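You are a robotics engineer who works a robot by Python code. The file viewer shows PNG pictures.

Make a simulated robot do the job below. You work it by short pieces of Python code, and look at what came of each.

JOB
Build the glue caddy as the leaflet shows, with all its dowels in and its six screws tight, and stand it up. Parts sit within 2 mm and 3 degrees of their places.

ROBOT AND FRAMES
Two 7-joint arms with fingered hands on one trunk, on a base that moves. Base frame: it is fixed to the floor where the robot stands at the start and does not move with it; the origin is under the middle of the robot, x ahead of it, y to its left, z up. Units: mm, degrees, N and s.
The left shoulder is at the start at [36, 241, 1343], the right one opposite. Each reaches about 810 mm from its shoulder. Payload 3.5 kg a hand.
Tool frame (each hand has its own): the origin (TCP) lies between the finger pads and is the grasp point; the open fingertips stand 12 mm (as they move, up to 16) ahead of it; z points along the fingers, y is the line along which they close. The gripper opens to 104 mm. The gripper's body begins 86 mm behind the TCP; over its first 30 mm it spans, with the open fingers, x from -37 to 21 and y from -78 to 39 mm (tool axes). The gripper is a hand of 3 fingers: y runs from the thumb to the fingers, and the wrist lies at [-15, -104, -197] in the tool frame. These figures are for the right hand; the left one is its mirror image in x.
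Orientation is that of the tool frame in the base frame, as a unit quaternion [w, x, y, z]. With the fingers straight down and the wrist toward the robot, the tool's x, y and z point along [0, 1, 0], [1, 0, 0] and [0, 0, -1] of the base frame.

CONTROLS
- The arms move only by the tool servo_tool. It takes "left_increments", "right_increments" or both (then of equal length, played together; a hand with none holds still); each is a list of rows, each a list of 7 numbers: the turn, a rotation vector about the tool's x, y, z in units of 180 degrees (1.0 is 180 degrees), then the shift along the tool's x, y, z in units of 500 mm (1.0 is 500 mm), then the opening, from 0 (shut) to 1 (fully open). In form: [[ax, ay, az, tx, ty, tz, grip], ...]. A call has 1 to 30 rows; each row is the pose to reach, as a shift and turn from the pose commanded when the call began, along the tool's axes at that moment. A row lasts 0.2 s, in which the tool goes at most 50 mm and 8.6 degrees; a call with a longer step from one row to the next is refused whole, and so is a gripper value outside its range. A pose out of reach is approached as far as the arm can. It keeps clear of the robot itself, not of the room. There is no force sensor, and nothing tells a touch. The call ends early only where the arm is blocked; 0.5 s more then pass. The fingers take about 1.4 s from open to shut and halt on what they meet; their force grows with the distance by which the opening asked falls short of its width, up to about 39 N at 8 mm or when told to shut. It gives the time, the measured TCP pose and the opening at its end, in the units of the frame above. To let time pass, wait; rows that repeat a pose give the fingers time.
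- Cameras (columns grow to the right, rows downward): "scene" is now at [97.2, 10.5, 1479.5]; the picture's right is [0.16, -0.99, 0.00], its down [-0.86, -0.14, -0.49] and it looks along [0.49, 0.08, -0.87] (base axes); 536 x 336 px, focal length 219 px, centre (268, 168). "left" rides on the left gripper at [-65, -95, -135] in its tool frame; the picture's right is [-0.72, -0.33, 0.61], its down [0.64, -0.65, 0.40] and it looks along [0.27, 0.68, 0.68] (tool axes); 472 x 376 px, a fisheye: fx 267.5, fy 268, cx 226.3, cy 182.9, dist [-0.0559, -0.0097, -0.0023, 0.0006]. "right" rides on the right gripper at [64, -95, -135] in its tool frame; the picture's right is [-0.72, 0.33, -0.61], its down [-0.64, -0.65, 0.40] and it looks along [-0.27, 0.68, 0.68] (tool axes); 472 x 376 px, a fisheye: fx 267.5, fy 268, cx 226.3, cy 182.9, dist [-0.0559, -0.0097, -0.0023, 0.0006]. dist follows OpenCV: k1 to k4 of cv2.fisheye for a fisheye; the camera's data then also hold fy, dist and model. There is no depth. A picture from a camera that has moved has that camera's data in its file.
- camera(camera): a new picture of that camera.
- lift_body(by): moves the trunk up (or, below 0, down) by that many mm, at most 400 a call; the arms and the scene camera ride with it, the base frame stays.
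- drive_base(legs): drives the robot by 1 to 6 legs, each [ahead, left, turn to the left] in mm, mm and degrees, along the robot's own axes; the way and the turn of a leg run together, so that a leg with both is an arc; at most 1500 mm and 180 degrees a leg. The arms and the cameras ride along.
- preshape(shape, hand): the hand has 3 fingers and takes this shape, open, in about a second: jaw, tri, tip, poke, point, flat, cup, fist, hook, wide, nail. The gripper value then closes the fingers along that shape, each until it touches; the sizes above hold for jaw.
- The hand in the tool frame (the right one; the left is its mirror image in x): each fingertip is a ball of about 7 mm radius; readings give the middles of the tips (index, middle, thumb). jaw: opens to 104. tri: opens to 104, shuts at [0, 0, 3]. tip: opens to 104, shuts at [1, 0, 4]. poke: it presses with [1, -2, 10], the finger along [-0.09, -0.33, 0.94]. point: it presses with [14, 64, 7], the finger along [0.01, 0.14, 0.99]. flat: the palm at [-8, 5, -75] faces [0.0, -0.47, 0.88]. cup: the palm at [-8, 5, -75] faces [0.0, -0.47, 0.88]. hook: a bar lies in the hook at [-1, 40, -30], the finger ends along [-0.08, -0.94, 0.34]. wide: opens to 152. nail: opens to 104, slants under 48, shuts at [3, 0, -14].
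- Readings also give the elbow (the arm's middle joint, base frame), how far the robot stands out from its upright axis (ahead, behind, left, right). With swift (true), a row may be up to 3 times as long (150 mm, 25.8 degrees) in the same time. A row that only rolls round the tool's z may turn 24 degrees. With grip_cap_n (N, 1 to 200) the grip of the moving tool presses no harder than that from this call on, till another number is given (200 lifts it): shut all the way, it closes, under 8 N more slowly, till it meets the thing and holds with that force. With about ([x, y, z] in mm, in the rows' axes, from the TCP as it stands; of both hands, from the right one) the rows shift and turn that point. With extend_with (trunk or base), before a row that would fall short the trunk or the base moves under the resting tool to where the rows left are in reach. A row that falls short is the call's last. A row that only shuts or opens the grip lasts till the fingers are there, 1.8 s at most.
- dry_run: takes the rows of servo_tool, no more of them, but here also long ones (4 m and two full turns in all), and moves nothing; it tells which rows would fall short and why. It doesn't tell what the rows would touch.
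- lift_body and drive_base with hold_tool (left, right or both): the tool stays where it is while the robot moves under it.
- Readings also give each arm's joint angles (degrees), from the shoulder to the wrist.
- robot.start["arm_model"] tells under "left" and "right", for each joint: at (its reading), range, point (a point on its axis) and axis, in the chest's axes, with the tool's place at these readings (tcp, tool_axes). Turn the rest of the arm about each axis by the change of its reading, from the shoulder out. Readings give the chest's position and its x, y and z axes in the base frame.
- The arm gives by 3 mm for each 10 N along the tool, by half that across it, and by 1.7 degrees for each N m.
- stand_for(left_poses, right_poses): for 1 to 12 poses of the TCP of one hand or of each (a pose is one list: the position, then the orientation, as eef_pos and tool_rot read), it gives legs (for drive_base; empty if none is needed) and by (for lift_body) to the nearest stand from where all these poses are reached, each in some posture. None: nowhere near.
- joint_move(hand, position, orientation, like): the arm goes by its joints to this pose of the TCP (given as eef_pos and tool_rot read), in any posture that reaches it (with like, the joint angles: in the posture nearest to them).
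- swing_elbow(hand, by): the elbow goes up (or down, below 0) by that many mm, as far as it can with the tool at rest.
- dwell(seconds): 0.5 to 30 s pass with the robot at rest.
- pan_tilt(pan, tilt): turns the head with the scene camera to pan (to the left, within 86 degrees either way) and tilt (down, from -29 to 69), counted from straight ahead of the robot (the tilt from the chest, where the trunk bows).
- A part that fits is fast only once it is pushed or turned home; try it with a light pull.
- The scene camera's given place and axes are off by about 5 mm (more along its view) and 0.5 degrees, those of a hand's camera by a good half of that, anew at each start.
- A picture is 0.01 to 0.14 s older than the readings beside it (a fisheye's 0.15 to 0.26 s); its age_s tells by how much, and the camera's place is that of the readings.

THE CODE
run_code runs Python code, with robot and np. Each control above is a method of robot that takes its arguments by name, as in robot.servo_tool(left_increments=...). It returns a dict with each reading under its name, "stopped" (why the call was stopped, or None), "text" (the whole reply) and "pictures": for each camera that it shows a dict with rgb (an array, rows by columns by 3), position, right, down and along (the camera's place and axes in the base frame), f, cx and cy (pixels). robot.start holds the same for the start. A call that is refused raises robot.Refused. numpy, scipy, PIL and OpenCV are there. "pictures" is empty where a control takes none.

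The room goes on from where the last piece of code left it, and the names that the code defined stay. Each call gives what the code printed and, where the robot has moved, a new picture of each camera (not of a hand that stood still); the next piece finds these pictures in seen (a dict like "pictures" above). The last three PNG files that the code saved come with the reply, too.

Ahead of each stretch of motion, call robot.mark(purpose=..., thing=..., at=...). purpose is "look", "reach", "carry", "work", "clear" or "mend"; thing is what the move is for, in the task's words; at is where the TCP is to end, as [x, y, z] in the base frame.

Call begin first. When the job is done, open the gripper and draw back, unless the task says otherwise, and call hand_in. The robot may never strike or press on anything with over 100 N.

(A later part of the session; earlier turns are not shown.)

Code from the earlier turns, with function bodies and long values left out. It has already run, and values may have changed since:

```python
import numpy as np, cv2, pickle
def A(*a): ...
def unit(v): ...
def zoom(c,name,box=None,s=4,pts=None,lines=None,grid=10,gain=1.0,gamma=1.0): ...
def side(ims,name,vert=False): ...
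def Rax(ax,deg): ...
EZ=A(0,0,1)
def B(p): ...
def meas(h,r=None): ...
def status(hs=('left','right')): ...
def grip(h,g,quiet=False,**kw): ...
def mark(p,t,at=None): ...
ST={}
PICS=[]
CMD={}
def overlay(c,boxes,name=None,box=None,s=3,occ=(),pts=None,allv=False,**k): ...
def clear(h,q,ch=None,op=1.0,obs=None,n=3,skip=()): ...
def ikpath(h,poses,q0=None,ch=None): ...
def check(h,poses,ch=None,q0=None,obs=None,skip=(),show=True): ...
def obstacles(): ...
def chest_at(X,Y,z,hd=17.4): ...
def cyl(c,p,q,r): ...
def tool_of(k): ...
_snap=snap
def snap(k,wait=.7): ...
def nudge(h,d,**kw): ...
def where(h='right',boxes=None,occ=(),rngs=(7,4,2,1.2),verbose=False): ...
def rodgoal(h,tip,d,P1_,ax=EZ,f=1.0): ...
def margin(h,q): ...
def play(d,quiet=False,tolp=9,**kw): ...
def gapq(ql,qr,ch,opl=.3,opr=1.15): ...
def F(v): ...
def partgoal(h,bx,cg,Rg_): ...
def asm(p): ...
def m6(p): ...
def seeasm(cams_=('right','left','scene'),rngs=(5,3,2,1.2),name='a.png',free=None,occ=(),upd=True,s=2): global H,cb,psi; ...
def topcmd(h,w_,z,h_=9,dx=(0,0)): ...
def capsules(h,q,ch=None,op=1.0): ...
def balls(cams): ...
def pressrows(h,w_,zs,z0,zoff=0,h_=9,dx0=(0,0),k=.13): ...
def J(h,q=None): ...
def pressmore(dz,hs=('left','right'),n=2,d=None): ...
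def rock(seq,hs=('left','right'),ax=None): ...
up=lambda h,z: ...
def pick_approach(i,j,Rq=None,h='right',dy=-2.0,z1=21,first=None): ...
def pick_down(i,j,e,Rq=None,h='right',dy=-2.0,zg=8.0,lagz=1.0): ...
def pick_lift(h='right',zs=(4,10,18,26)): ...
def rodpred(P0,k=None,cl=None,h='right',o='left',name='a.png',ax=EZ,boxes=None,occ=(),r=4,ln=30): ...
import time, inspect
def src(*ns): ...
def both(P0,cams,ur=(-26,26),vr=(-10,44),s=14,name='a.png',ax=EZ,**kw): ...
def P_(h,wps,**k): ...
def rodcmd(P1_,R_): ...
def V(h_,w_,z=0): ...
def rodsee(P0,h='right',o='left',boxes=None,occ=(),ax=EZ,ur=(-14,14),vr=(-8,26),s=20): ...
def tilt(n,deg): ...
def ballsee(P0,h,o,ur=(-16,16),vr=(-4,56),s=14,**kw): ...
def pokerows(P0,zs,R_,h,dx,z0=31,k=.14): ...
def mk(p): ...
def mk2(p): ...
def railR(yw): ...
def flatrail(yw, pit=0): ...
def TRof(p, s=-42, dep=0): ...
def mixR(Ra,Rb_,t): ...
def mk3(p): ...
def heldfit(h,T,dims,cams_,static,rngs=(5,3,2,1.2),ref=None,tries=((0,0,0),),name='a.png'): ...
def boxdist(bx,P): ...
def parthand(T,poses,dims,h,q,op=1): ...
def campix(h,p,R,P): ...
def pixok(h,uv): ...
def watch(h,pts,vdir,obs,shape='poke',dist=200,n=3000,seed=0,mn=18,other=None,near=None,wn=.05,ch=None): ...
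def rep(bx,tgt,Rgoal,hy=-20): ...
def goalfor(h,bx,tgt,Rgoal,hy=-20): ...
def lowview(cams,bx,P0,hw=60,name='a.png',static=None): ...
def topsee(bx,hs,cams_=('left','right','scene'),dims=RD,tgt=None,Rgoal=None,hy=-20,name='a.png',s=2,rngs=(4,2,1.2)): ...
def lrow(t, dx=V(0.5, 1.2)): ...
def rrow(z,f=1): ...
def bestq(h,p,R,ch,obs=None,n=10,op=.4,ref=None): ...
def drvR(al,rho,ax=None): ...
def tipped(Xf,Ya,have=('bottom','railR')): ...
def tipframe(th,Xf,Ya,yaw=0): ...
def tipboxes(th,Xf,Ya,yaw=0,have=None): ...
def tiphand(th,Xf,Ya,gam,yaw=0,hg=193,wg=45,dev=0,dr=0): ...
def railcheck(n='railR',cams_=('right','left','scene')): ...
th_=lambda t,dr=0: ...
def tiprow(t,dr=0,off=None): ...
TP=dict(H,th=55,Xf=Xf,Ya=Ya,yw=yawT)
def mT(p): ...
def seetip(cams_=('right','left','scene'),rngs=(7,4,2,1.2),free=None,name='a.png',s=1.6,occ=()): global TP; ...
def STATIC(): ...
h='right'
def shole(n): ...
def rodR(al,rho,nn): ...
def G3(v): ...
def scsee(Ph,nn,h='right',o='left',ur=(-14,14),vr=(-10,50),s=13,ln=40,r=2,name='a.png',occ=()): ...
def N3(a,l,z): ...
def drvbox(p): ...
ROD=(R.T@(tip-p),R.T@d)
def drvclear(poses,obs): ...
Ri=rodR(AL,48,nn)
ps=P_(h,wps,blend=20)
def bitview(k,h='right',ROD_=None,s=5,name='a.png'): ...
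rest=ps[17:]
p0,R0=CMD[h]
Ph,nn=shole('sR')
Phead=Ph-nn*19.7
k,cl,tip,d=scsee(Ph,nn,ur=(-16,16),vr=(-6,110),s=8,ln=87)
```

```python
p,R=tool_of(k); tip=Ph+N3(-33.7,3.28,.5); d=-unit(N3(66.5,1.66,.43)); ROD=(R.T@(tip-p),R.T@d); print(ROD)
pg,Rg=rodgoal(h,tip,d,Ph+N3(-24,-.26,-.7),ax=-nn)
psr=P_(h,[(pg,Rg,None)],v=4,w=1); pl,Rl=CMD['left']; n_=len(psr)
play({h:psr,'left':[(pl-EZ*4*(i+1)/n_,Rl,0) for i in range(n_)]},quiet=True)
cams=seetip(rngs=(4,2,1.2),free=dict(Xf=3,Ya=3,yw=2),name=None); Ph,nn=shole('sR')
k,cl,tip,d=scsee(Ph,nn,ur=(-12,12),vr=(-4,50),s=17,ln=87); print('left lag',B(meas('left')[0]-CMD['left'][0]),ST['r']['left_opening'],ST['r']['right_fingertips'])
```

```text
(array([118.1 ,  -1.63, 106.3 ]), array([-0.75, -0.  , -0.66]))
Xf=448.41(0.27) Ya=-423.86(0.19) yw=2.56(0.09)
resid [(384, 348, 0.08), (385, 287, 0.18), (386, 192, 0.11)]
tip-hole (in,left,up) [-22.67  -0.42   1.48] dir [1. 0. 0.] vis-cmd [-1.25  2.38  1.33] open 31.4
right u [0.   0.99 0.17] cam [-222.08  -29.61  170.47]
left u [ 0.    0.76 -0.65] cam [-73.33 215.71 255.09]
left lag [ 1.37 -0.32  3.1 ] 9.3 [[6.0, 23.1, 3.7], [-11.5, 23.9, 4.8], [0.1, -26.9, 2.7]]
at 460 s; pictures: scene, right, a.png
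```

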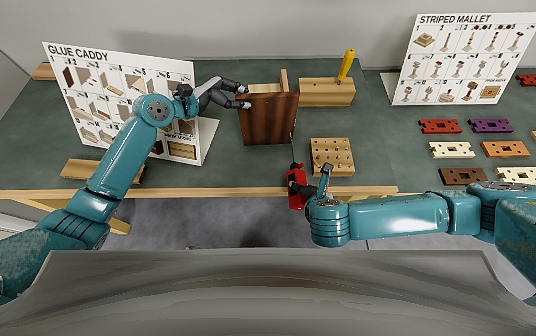

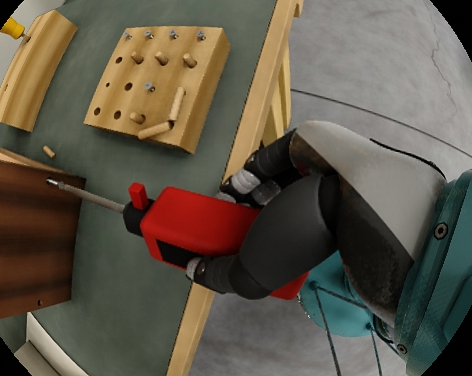

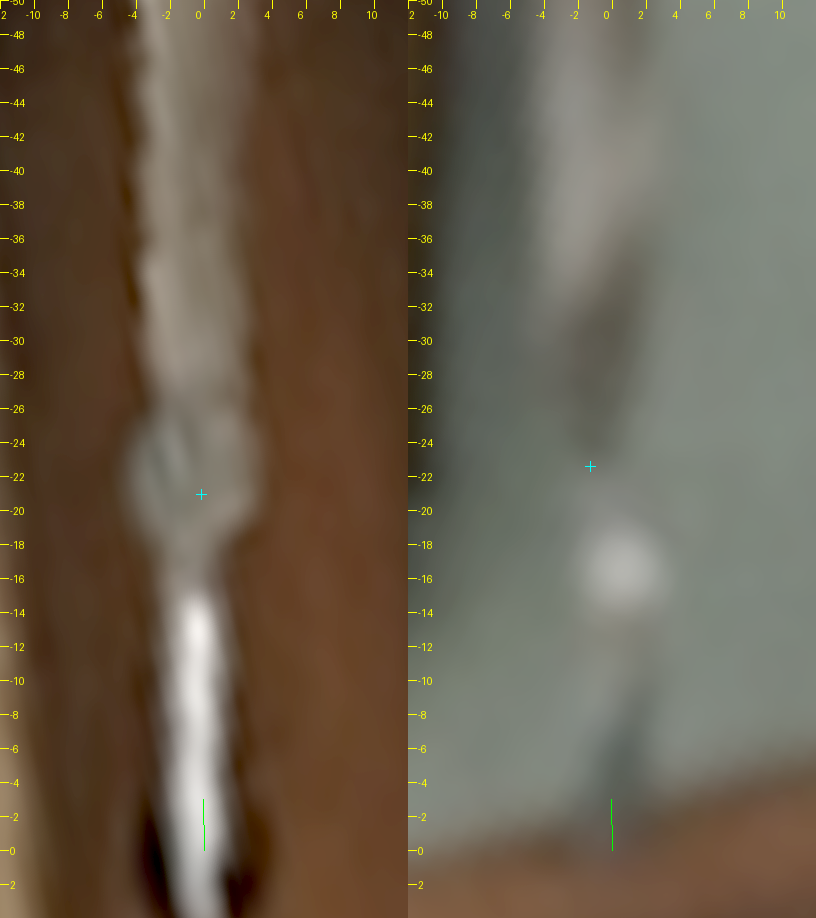

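```python
nudge(h,N3(0.3,.1,-2.5),v=2.6)
k,cl,tip,d=scsee(Ph,nn,ur=(-12,12),vr=(-4,50),s=17,ln=87); print(ST['r']['right_fingertips'])
```

```text
tip-hole (in,left,up) [-22.25  -0.74  -1.31] dir [1. 0. 0.] vis-cmd [-1.13  1.91  1.03] open 31.4
right u [-0.    0.98  0.18] cam [-221.67  -29.94  167.68]
left u [-0.    0.76 -0.65] cam [-73.33 215.64 255.01]
[[6.0, 23.1, 3.7], [-11.5, 23.9, 4.8], [0.1, -26.9, 2.7]]
at 461 s; pictures: scene, a.png
```

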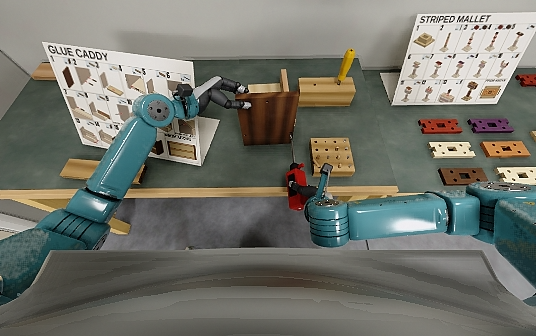

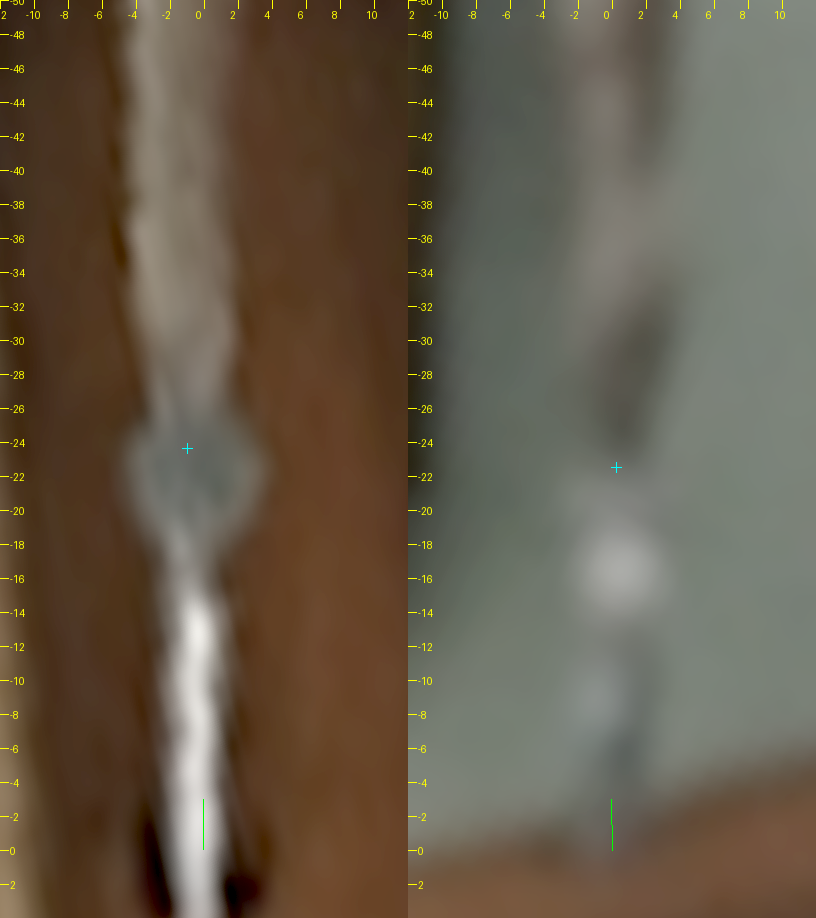

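```python
mark('work','screw',CMD[h][0]+nn*24)
p0,R0=CMD[h]
play({h:[(p0+N3(a_,.4,.3),R0,0) for a_ in (1.5,3.5,5.5,7)]},quiet=True)
def drvsee(n=3,dt=.27):
    ks=[]
    for i in range(n):
        ks.append(_snap(h)); time.sleep(dt)
    side([zoom(c_,None,(30,150,230,290),3,gamma=.7) for c_ in ks],'b.png')
    k,cl,tip,d=scsee(Ph,nn,ur=(-12,12),vr=(-6,50),s=15,ln=87); print(ST['r']['right_fingertips'],'enc lag',G3(meas(h)[0]-CMD[h][0]),'left lag',B(meas('left')[0]-CMD['left'][0])); return k,cl
k,cl=drvsee()
```

```text
tip-hole (in,left,up) [-16.02  -0.73  -1.2 ] dir [1. 0. 0.] vis-cmd [-1.89  1.23  0.98] open 31.6
right u [-0.    0.98  0.18] cam [-215.24  -30.32  167.96]
left u [-0.    0.76 -0.65] cam [-73.76 215.64 255.25]
[[4.3, 23.6, 3.7], [-11.5, 23.9, 4.8], [0.1, -26.9, 2.7]] enc lag [-2.44 -1.91  1.26] left lag [ 1.87 -0.38  2.8 ]
at 462 s; pictures: scene, right, b.png, a.png
```

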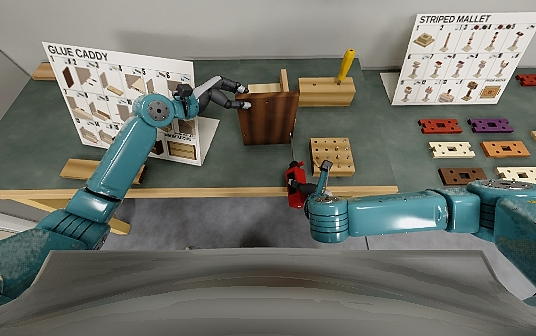

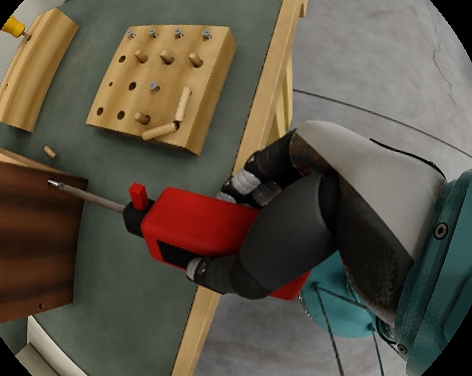

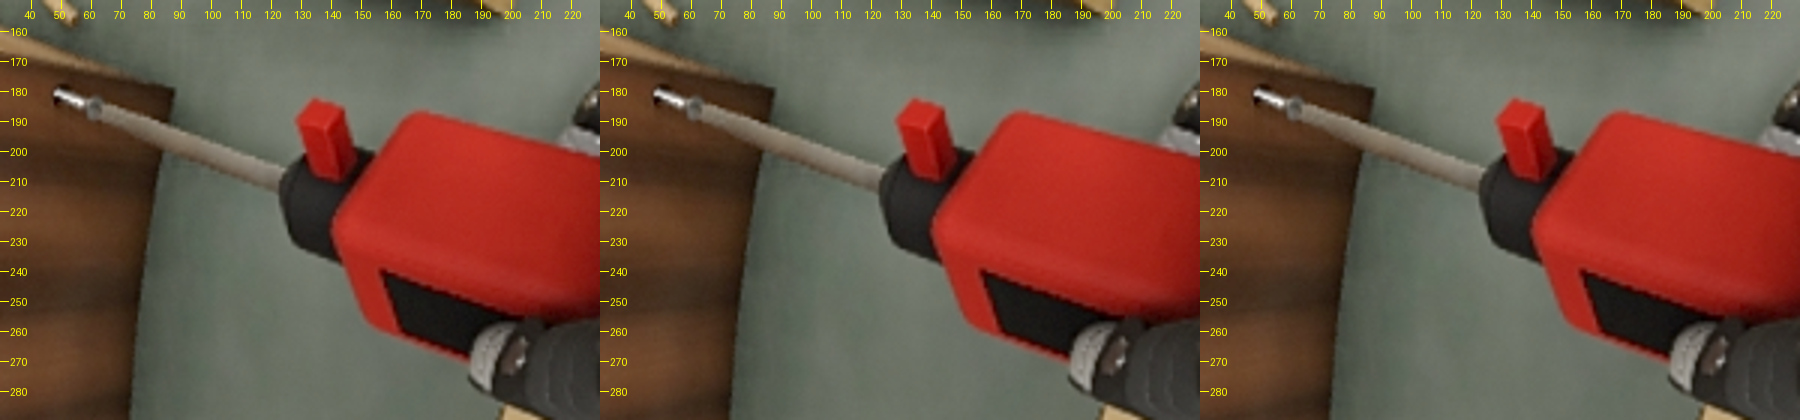

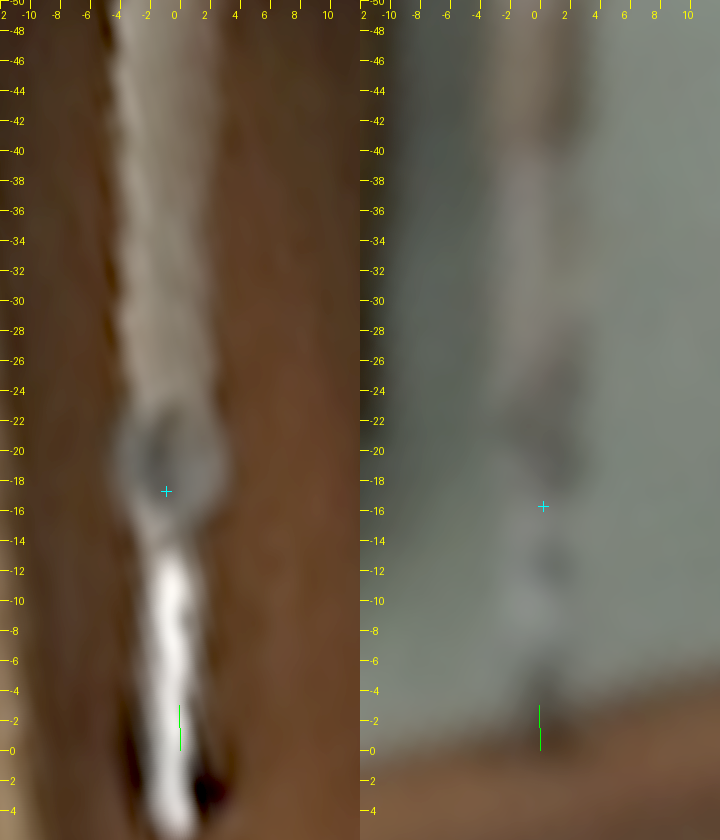

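```python
cams=seetip(rngs=(4,2,1.2),free=dict(Xf=3,Ya=3,yw=2,th=1),name='a.png'); Ph2,nn2=shole('sR'); print(G3(Ph2-Ph)); status()
```

```text
Xf=448.63(0.27) Ya=-424.08(0.19) yw=2.61(0.09) th=89.85(0.10)
resid [(396, 360, 0.09), (397, 289, 0.16), (398, 192, 0.09)]
[ 0.26 -0.22  0.  ]
left bench [ 457.64 -373.86  989.7 ] off [ 1.87 -0.38  2.8 ] ang [ 0.05 -0.4   0.14] open 9.6 q [25.6, 23.1, -24.9, 96.5, 62.9, -44.6, 40.9] elbow [ 105.  -78. 1017.]
right bench [ 276.66 -509.97  857.8 ] off [-2.36 -2.02  1.26] ang [-0.16 -0.09  0.37] open 31.6 q [43.4, 33.6, -95.3, 124.9, 4.1, -91.7, -152.3] elbow [ 139. -808. 1062.]
t 462.2 robot bench [ -71.88 -420.65] head 17.0 chest z 1273.3 stopped None
at 462 s; pictures: a.png
```

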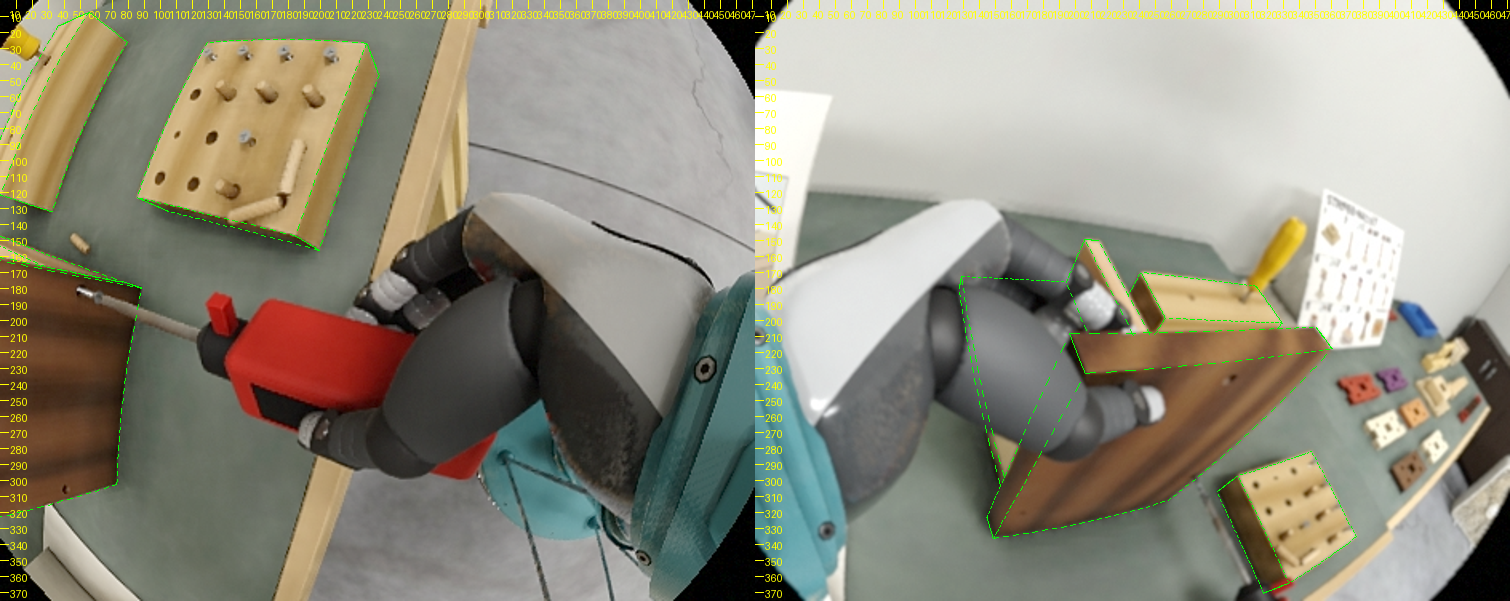

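```python
Ph,nn=Ph2,nn2
p0,R0=CMD[h]
play({h:[(p0+N3(a_,.2,.2),R0,0) for a_ in (1.5,3.5,5)]},quiet=True)
k,cl=drvsee()
```

```text
tip-hole (in,left,up) [-13.36  -0.84  -2.66] dir [1. 0. 0.] vis-cmd [-3.97  0.36 -0.21] open 31.7
right u [-0.    0.98  0.18] cam [-212.06  -30.51  167.11]
left u [-0.    0.77 -0.64] cam [-75.73 215.4  255.89]
[[4.3, 23.6, 3.7], [-11.5, 23.9, 4.8], [-1.2, -26.8, 2.5]] enc lag [-1.88 -1.16 -0.04] left lag [ 1.32 -1.46  2.8 ]
at 463 s; pictures: scene, right, b.png, a.png
```

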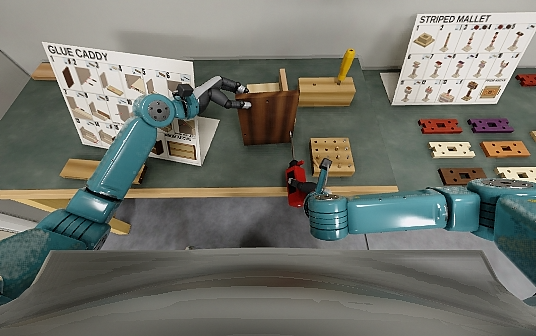

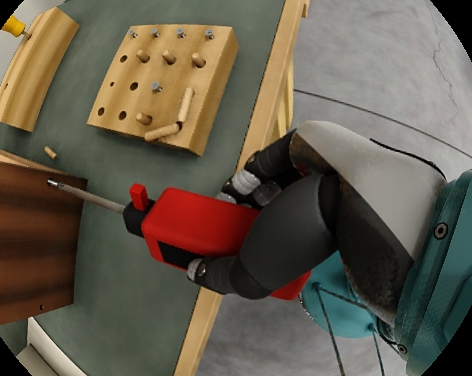

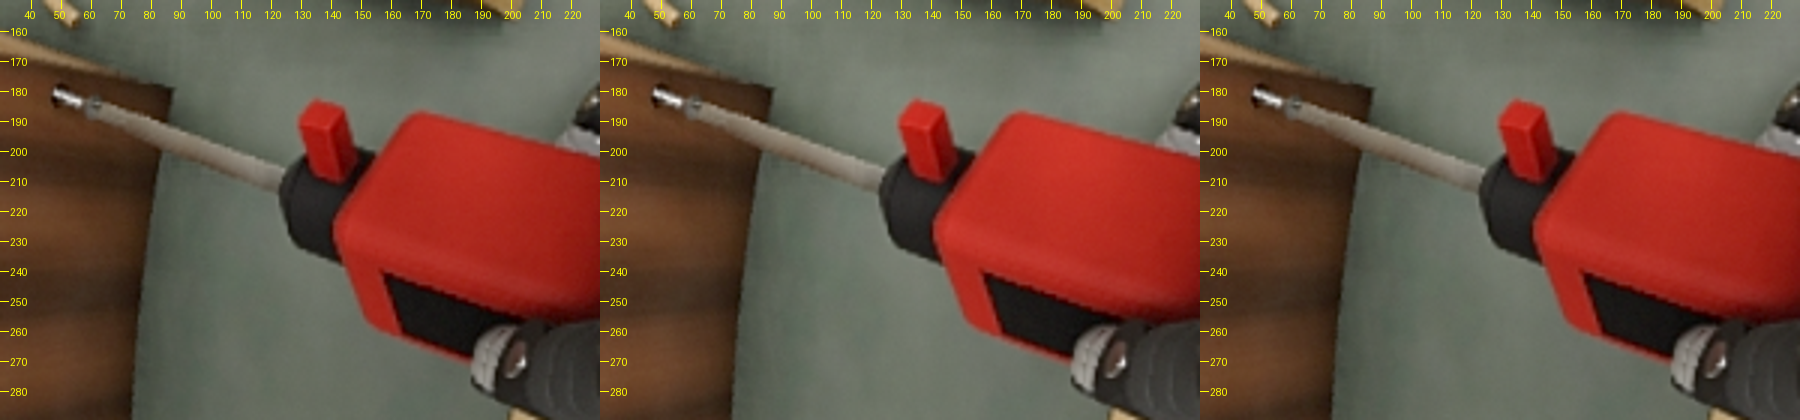

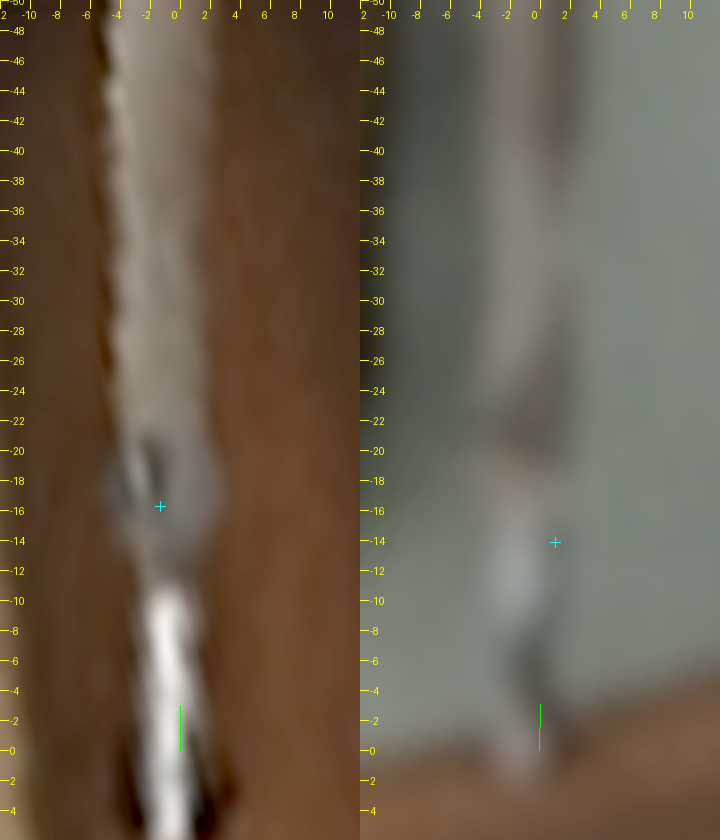

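```python
cams=seetip(rngs=(6,3,2,1.2),free=dict(Xf=5,Ya=3,yw=3,th=1.5),name='a.png'); Ph2,nn2=shole('sR'); print(G3(Ph2-Ph)); status()
```

```text
Xf=450.21(0.27) Ya=-424.55(0.19) yw=3.52(0.09) th=89.86(0.10)
resid [(404, 361, 0.09), (405, 274, 0.19), (406, 191, 0.1)]
[ 2.68 -0.54  0.  ]
left bench [ 457.09 -374.95  989.7 ] off [ 1.32 -1.46  2.8 ] ang [ 0.16 -0.17  0.37] open 9.7 q [25.7, 23.0, -24.9, 96.5, 62.6, -44.7, 41.2] elbow [ 105.  -78. 1017.]
right bench [ 282.17 -508.76  856.7 ] off [-1.83 -1.24 -0.04] ang [-0.08 -0.02  0.17] open 31.7 q [43.8, 33.6, -95.0, 124.3, 4.8, -91.0, -152.7] elbow [ 140. -809. 1063.]
t 463.0 robot bench [ -71.88 -420.65] head 17.0 chest z 1273.3 stopped None
at 463 s; pictures: a.png
```

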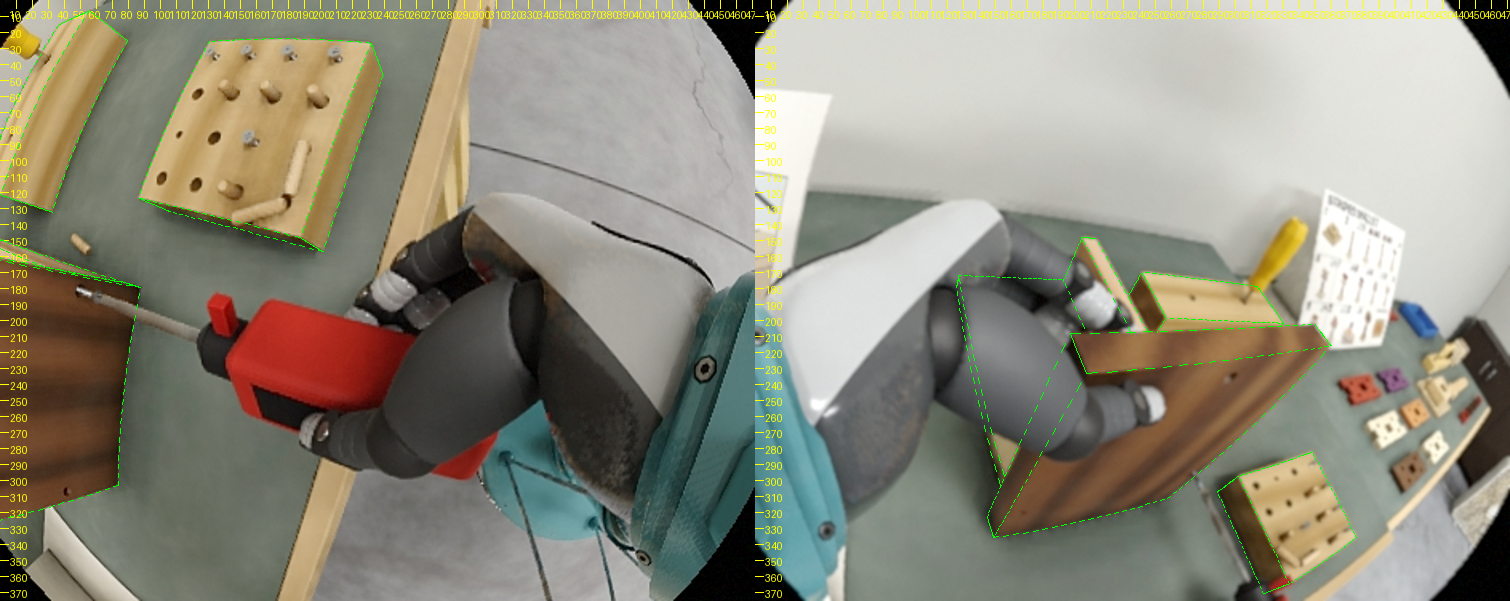

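```python
for zc in (1228,1273):
  ch=chest_at(-72,-421,zc,17.0)
  for gam,wg,dev in ((40,-50,5),(45,-45,8),(35,-50,10)):
    ps=[tiphand(t,TP['Xf']-8*(1-t/90),TP['Ya'],gam,TP['yw'],hg=191,wg=wg,dev=dev)+(.18,) for t in np.linspace(90,0,19)]
    rr=ikpath('left',ps,ch=ch); print(zc,gam,wg,dev,[round(margin('left',r[0])) for r in rr][::2],round(max(r[1] for r in rr)),rr[-1][0].round(0),clear('left',rr[-1][0],ch,.18,obstacles(),n=4)[0])
qr=A(ST['r']['right_joint angles']); print(gapq(rr[0][0],qr,None,.2,.4))
```

```text
1228 40 -50 5 [31, 31, 23, 19, 19, 25, 34, 30, 22, 16] 0 [  11.    7.  -73.   55. -145.  -78.  156.] (44, 'thumb', 'table')
1228 45 -45 8 [34, 32, 23, 19, 19, 23, 23, 12, 9, 8] 0 [-11. -15.  -7.  62. -43.  74.  18.] (43, 'thumb', 'table')
1228 35 -50 10 [31, 34, 24, 18, 17, 21, 30, 42, 37, 28] 0 [  12.   10.  -81.   63. -131.  -75.  144.] (46, 'thumb', 'table')
1273 40 -50 5 [31, 34, 30, 27, 28, 24, 2, 1, 2, 6] 1 [ 11. -17.   4.  11. -42.  98.  -3.] (44, 'thumb', 'table')
1273 45 -45 8 [33, 36, 31, 27, 28, 31, 21, 14, 12, 10] 0 [  2. -13. -10.  34. -34.  85.   7.] (43, 'thumb', 'table')
1273 35 -50 10 [31, 34, 31, 26, 26, 31, 37, 35, 24, 15] 0 [  11.   -2.  -74.   37. -140.  -84.  157.] (46, 'thumb', 'table')
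[(167, 'cam', 'cam'), (181, 'thumb', 'cam'), (183, 'palm', 'cam')]
at 463 s; pictures: none, as the robot has not moved
```

```python
Ph,nn=Ph2,nn2
def toph(wg,gam,hg=190,dev=3): return tiphand(90,TP['Xf'],TP['Ya'],gam,TP['yw'],hg=hg,wg=wg,dev=dev)
mark('mend','caddy',toph(-55,42)[0])
pl,Rl=CMD['left']; p0,R0=CMD[h]
play({'left':[(pl+EZ*1.5,Rl,0),(pl+EZ*3,Rl,0)],h:[(p0-nn*1,R0,0),(p0-nn*1.6,R0,0)]},quiet=True)
grip('left',.42,quiet=True)
a1=toph(40,44,hg=196); a2=toph(-55,42,hg=196); a3=toph(-55,42,hg=189)
ps=P_('left',[a1+(.42,),a2+(.42,),a3+(.34,)],blend=6,v=24); check('left',ps,obs=obstacles())
play({'left':ps},quiet=True)
k2,p2,R2=where('left'); o,a,b,n=tipframe(90,TP['Xf'],TP['Ya'],TP['yw'])
print('tcp (h,w,z)',A([(p2-o)@v for v in (a,b,n)]),'vis-cmd',G3(p2-CMD['left'][0]),[A([(p2+R2@t-o)@v for v in (a,b,n)]).round(1) for t in A(ST['r']['left_fingertips'])])
overlay(k2,STATIC(),'a.png',s=2,gamma=.7)
```

```text
left ik err 0.0 0.0 q end [ 39.   8. -39.  95.  26. -64.  62.] elbow [ 165. -160. 1035.] [(30, 'palm', 'leaf'), (41, 'fing', 'leaf'), (69, 'thumb', 'leaf'), (82, 'palm', 'leafback')]
tcp (h,w,z) [189.61 -52.33   8.67] vis-cmd [-0.48  0.66 -1.61] [array([190.4, -60.5,  31.4]), array([178.6, -48. ,  33.8]), array([188.3, -53.1, -14.6])]
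at 467 s; pictures: scene, left, a.png
```

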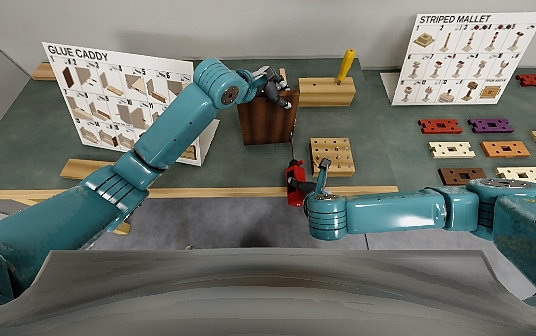

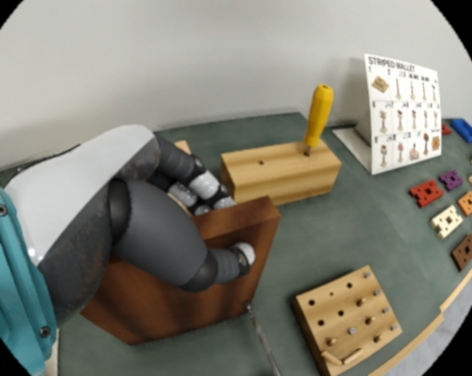

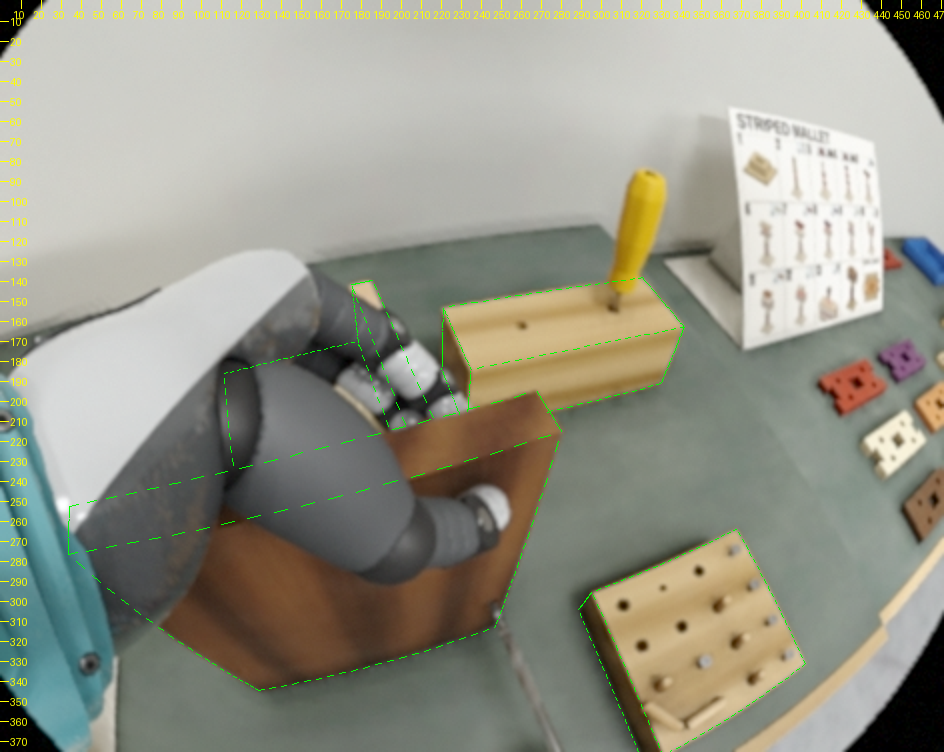

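```python
grip('left',0,quiet=True,grip_cap_n=200)
pl,Rl=CMD['left']; PL0=pl.copy()
play({'left':[(pl-EZ*z,Rl,0) for z in (3,7,10,11.5)]},quiet=True,tolp=20)
print('left lag',G3(meas('left')[0]-CMD['left'][0]),ST['r']['left_fingertips'])
mark('work','screw',CMD[h][0]+nn*24)
p0,R0=CMD[h]
play({h:[(p0+N3(a_,.3,.5),R0,0) for a_ in (2,4.5,7,8.5)]},quiet=True,tolp=20)
k,cl=drvsee()
cams=seetip(rngs=(4,2,1.2),free=dict(Xf=5,Ya=3,yw=3,th=1.5),name=None); Ph2,nn2=shole('sR'); print(G3(Ph2-Ph))
```

```text
left lag [2.13 0.07 7.97] [[-6.2, 12.8, 2.7], [14.3, 13.3, 4.5], [0.1, -12.8, 2.8]]
tip-hole (in,left,up) [-10.74   2.18  -1.6 ] dir [ 1.   -0.01 -0.  ] vis-cmd [-5.55  2.    0.94] open 31.9
right u [0.   0.99 0.14] cam [-209.19  -23.98  169.03]
left u [-0.    0.98 -0.22] cam [-81.11  61.5  272.77]
[[4.3, 23.6, 3.7], [-10.9, 23.3, 3.1], [-2.3, -27.8, 3.0]] enc lag [-5.54 -0.75 -0.14] left lag [ 2.83 -0.55  8.67]
Xf=453.11(0.26) Ya=-425.83(0.18) yw=4.42(0.11) th=89.85(0.12)
resid [(413, 389, 0.11), (414, 263, 0.16), (415, 174, 0.09)]
[ 3.94 -1.45  0.  ]
at 474 s; pictures: scene, right, left, b.png, a.png
```

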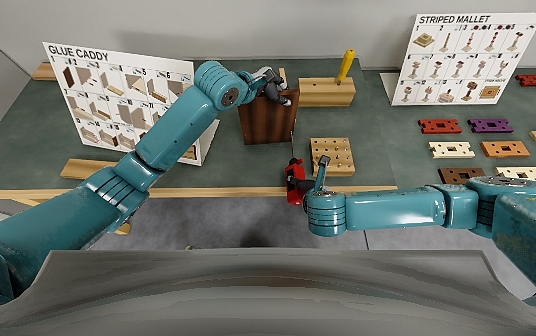

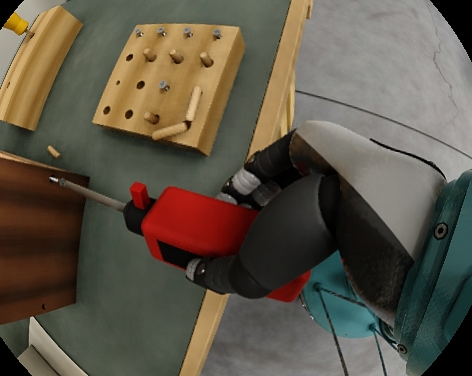

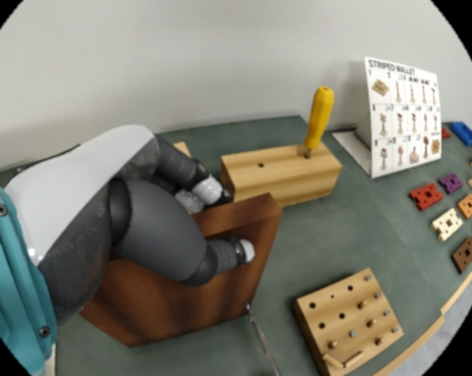

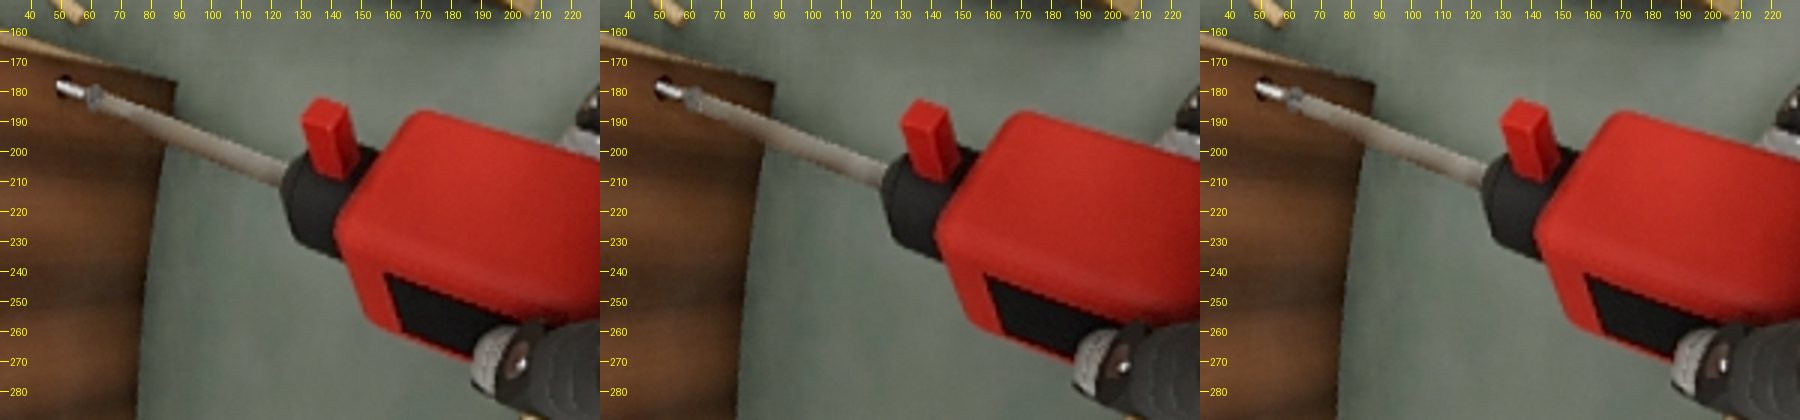

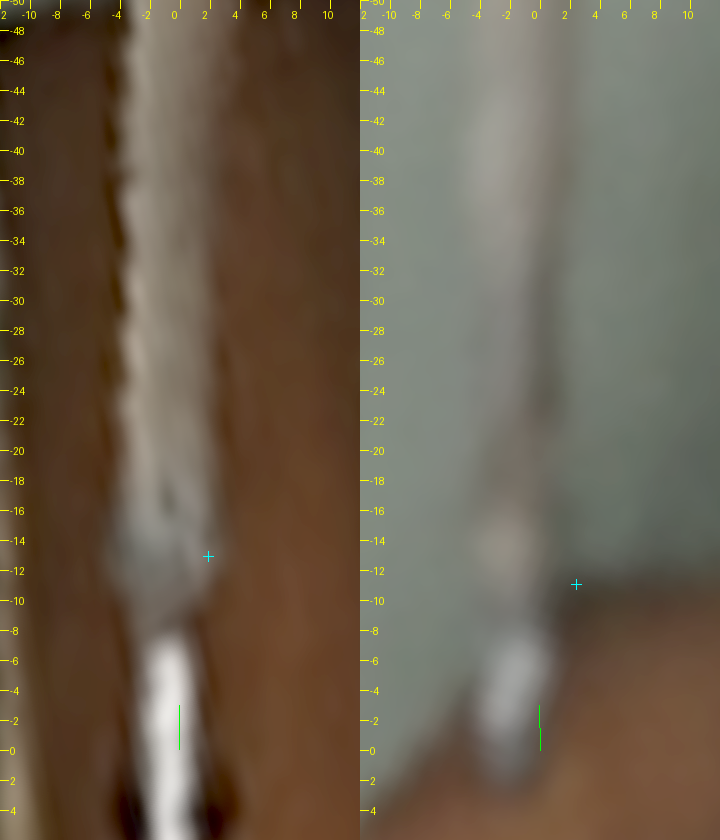

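```python
Ph,nn=Ph2,nn2
p0,R0=CMD[h]
play({h:[(p0+N3(a_,-a_*.3,a_*.12),R0,0) for a_ in (1.5,3.5,5.2,6)]},quiet=True,tolp=20)
k,cl=drvsee()
cams=seetip(rngs=(4,2,1.2),free=dict(Xf=5,Ya=3,yw=3,th=1.5),name=None); Ph2,nn2=shole('sR'); print(G3(Ph2-Ph))
```

```text
tip-hole (in,left,up) [-8.9   1.34 -2.21] dir [ 1.   -0.03 -0.  ] vis-cmd [-5.79  1.68 -0.42] open 31.9
right u [-0.    0.99  0.12] cam [-207.81  -20.76  168.46]
left u [ 0.    0.97 -0.22] cam [-81.1   63.14 273.62]
[[4.3, 23.6, 3.7], [-11.6, 23.2, 4.4], [-0.8, -27.9, 3.1]] enc lag [-6.8   0.1   0.94] left lag [ 4.51 -0.55  8.47]
Xf=454.67(0.26) Ya=-426.26(0.17) yw=5.04(0.11) th=89.71(0.12)
resid [(421, 394, 0.12), (422, 265, 0.16), (423, 173, 0.1)]
[ 2.28 -0.55  0.  ]
at 479 s; pictures: scene, right, b.png, a.png
```

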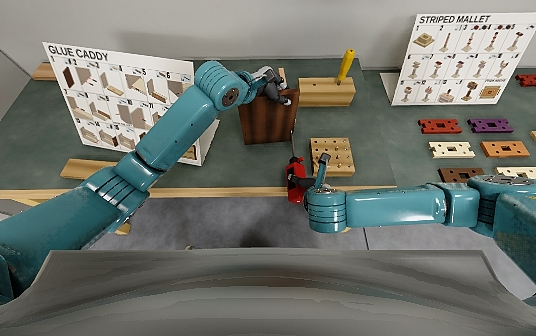

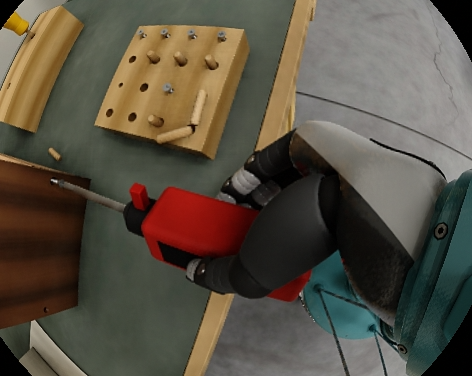

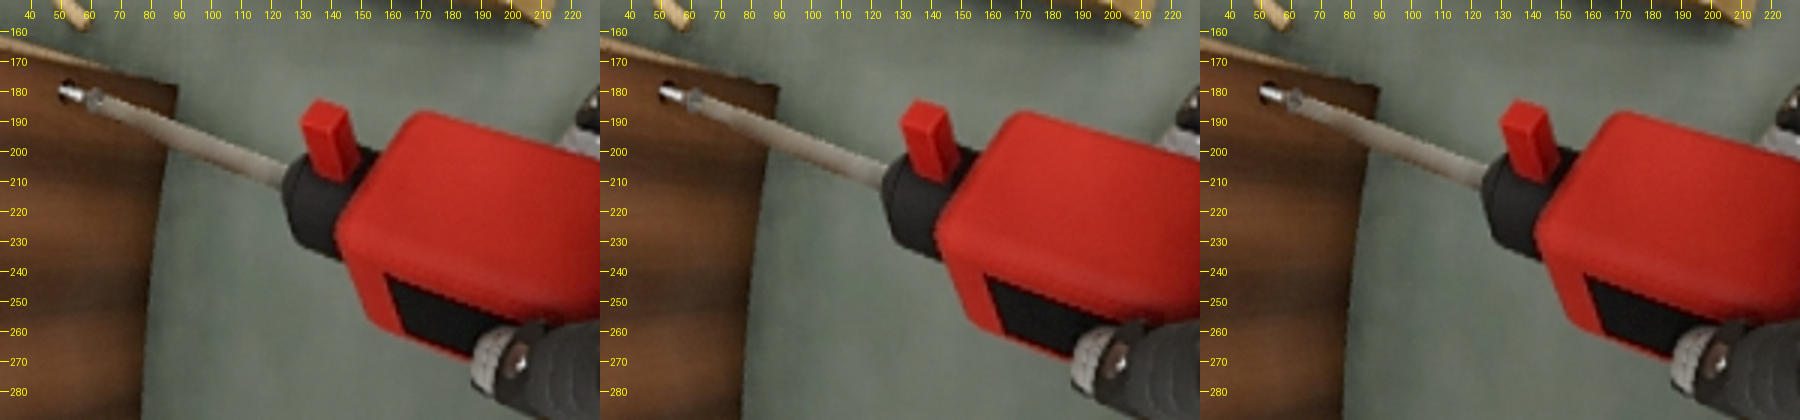

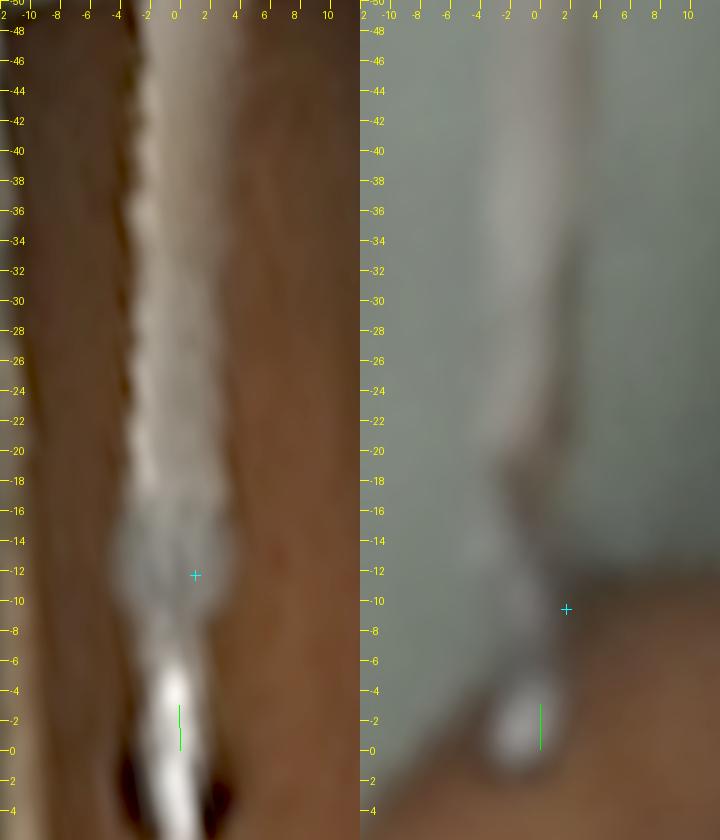

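```python
Ph,nn=Ph2,nn2
p0,R0=CMD[h]; pl,Rl=CMD['left']; Q=lambda f:Rax(EZ,1.8*f)
N_=10
play({h:[(p0+N3(9*f,-4.5*f,.8*f),Q(f)@R0,0) for f in np.arange(1,N_+1)/N_],'left':[(pl-EZ*2.5*min(1,f*3),Rl,0) for f in np.arange(1,N_+1)/N_]},quiet=True,tolp=20)
k,cl=drvsee(2)
cams=seetip(rngs=(4,2,1.2),free=dict(Xf=5,Ya=3,yw=3,th=1.5),name=None); Ph2,nn2=shole('sR'); print(G3(Ph2-Ph))
```

```text
tip-hole (in,left,up) [-3.24  1.95 -2.89] dir [ 1.   -0.01 -0.01] vis-cmd [-6.86  1.82 -1.02] open 31.6
right u [0.   0.99 0.14] cam [-200.8   -24.38  168.74]
left u [ 0.    0.97 -0.23] cam [-82.39  64.1  271.49]
[[6.7, 22.2, 3.5], [-11.6, 23.2, 4.4], [0.2, -28.4, 2.9]] enc lag [-8.17 -0.96  0.14] left lag [6.86 0.29 9.27]
Xf=456.96(0.25) Ya=-426.23(0.17) yw=6.75(0.10) th=89.27(0.12)
resid [(428, 387, 0.09), (429, 260, 0.16), (430, 176, 0.1)]
[ 4.41 -0.13  0.  ]
at 487 s; pictures: scene, right, b.png, a.png
```

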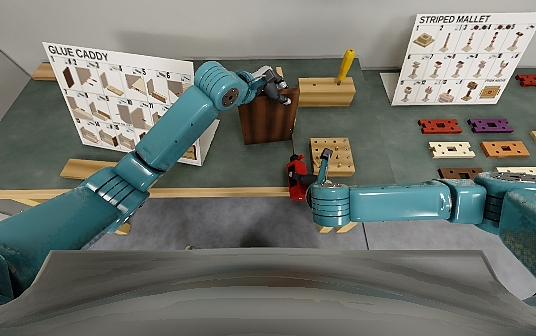

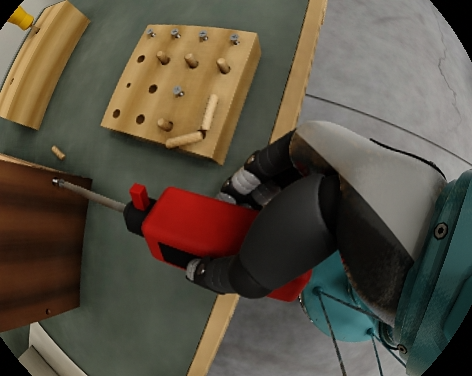

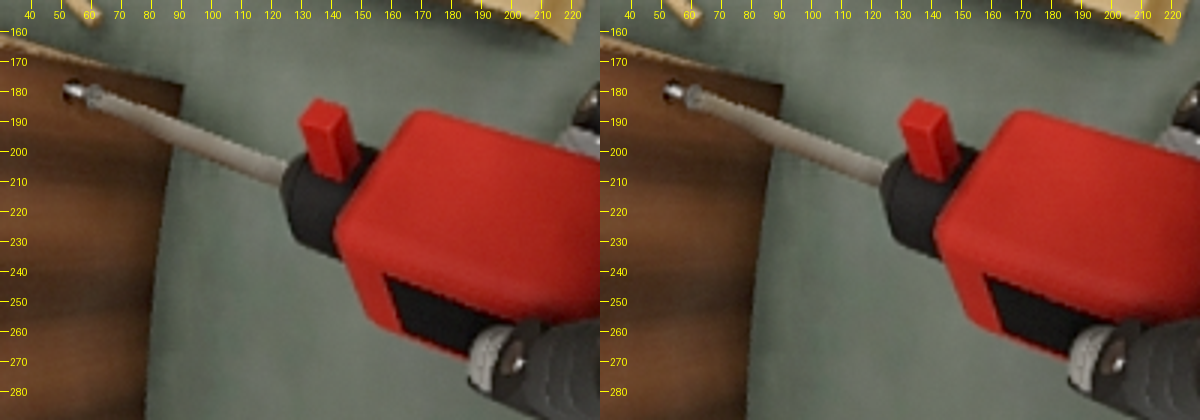

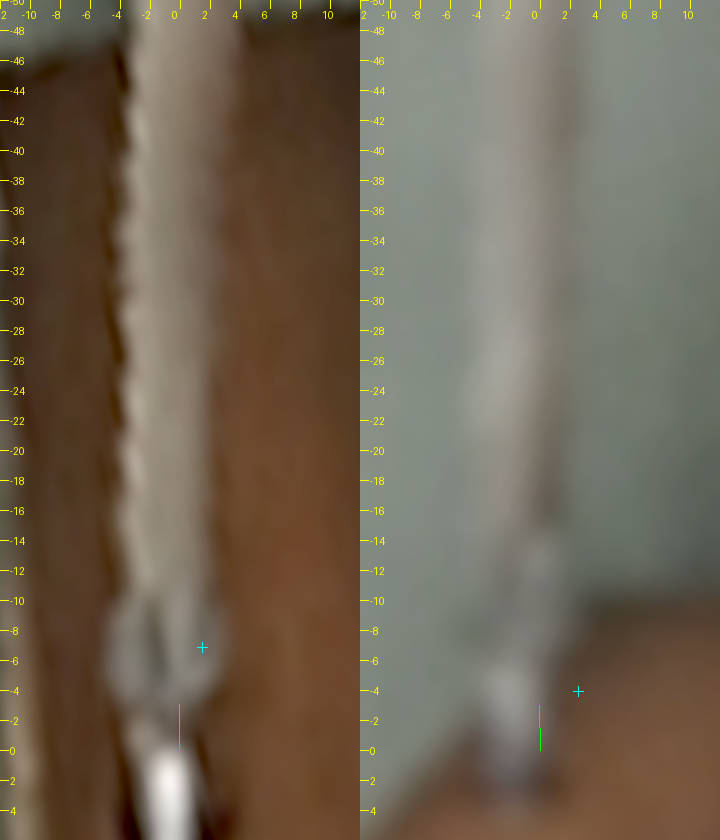

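```python
ks=[]
for i in range(6):
    ks.append(_snap(h)); time.sleep(.13)
print([round(c_['t'],2) for c_ in ks])
side([zoom(c_,None,(46,170,86,200),7.5,gamma=.7,grid=100) for c_ in ks],'a.png')
old=[c_ for c_ in PICS if c_['name']=='right' and c_['t']>460]; print([(c_['id'],round(c_['t'],1)) for c_ in old])
side([zoom(c_,None,(46,170,86,200),5.5,gamma=.7,grid=100) for c_ in old[1:-6:2]][:9],'b.png')
st_=np.stack([c_['rgb'].astype(float) for c_ in ks]); sd=st_.std(0).mean(2); print(sd[178:188,56:70].round(1))
```

```text
[484.5, 484.5, 484.5, 484.5, 484.5, 484.5]
[(389, 461.0), (391, 462.2), (392, 462.2), (393, 462.2), (394, 462.2), (396, 462.2), (399, 463.0), (400, 463.0), (401, 463.0), (402, 463.0), (404, 463.0), (408, 470.8), (409, 470.8), (410, 470.8), (411, 470.8), (413, 470.8), (416, 476.1), (417, 476.1), (418, 476.1), (419, 476.1), (421, 476.1), (424, 484.5), (425, 484.5), (426, 484.5), (428, 484.5), (431, 484.5), (432, 484.5), (433, 484.5), (434, 484.5), (435, 484.5), (436, 484.5)]
[[ 1.8  1.9  1.8  2.3  2.9  3.1  3.   2.2  1.6  2.   1.9  2.2  1.9  2.1]
 [ 6.2  3.6  3.   2.8  4.4  3.9  3.   3.2  1.7  2.   1.6  1.6  2.   1.7]
 [10.1  5.   2.7  4.1  4.4  4.4  3.3  4.5  3.1  3.3  2.9  2.2  1.8  1.9]
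 [ 9.   4.5  3.2  3.8  3.8  3.9  4.   4.2  5.3  5.3  4.7  3.7  3.3  2.5]
 [ 3.6  2.2  3.4  4.5  3.1  4.   4.4  4.2  5.3  4.8  5.3  5.6  5.4  3.9]
 [ 1.7  2.   4.3  4.9  3.6  3.5  4.5  4.7  4.4  4.4  4.3  4.8  5.4  5.4]
 [ 2.6  2.2  3.9  4.9  4.2  3.6  3.7  4.7  4.3  5.   3.9  4.   4.5  4.6]
 [ 2.   2.4  2.4  4.   3.9  3.8  3.9  3.8  4.1  3.6  3.8  4.2  3.6  3.9]
 [ 1.8  1.6  2.1  3.1  3.1  2.8  3.   3.   3.   2.8  3.3  3.7  4.3  4.1]
 [ 2.2  2.   1.9  2.1  2.9  2.2  2.3  2.2  2.8  2.7  2.4  2.9  3.5  4. ]]
at 489 s; pictures: a.png, b.png
```

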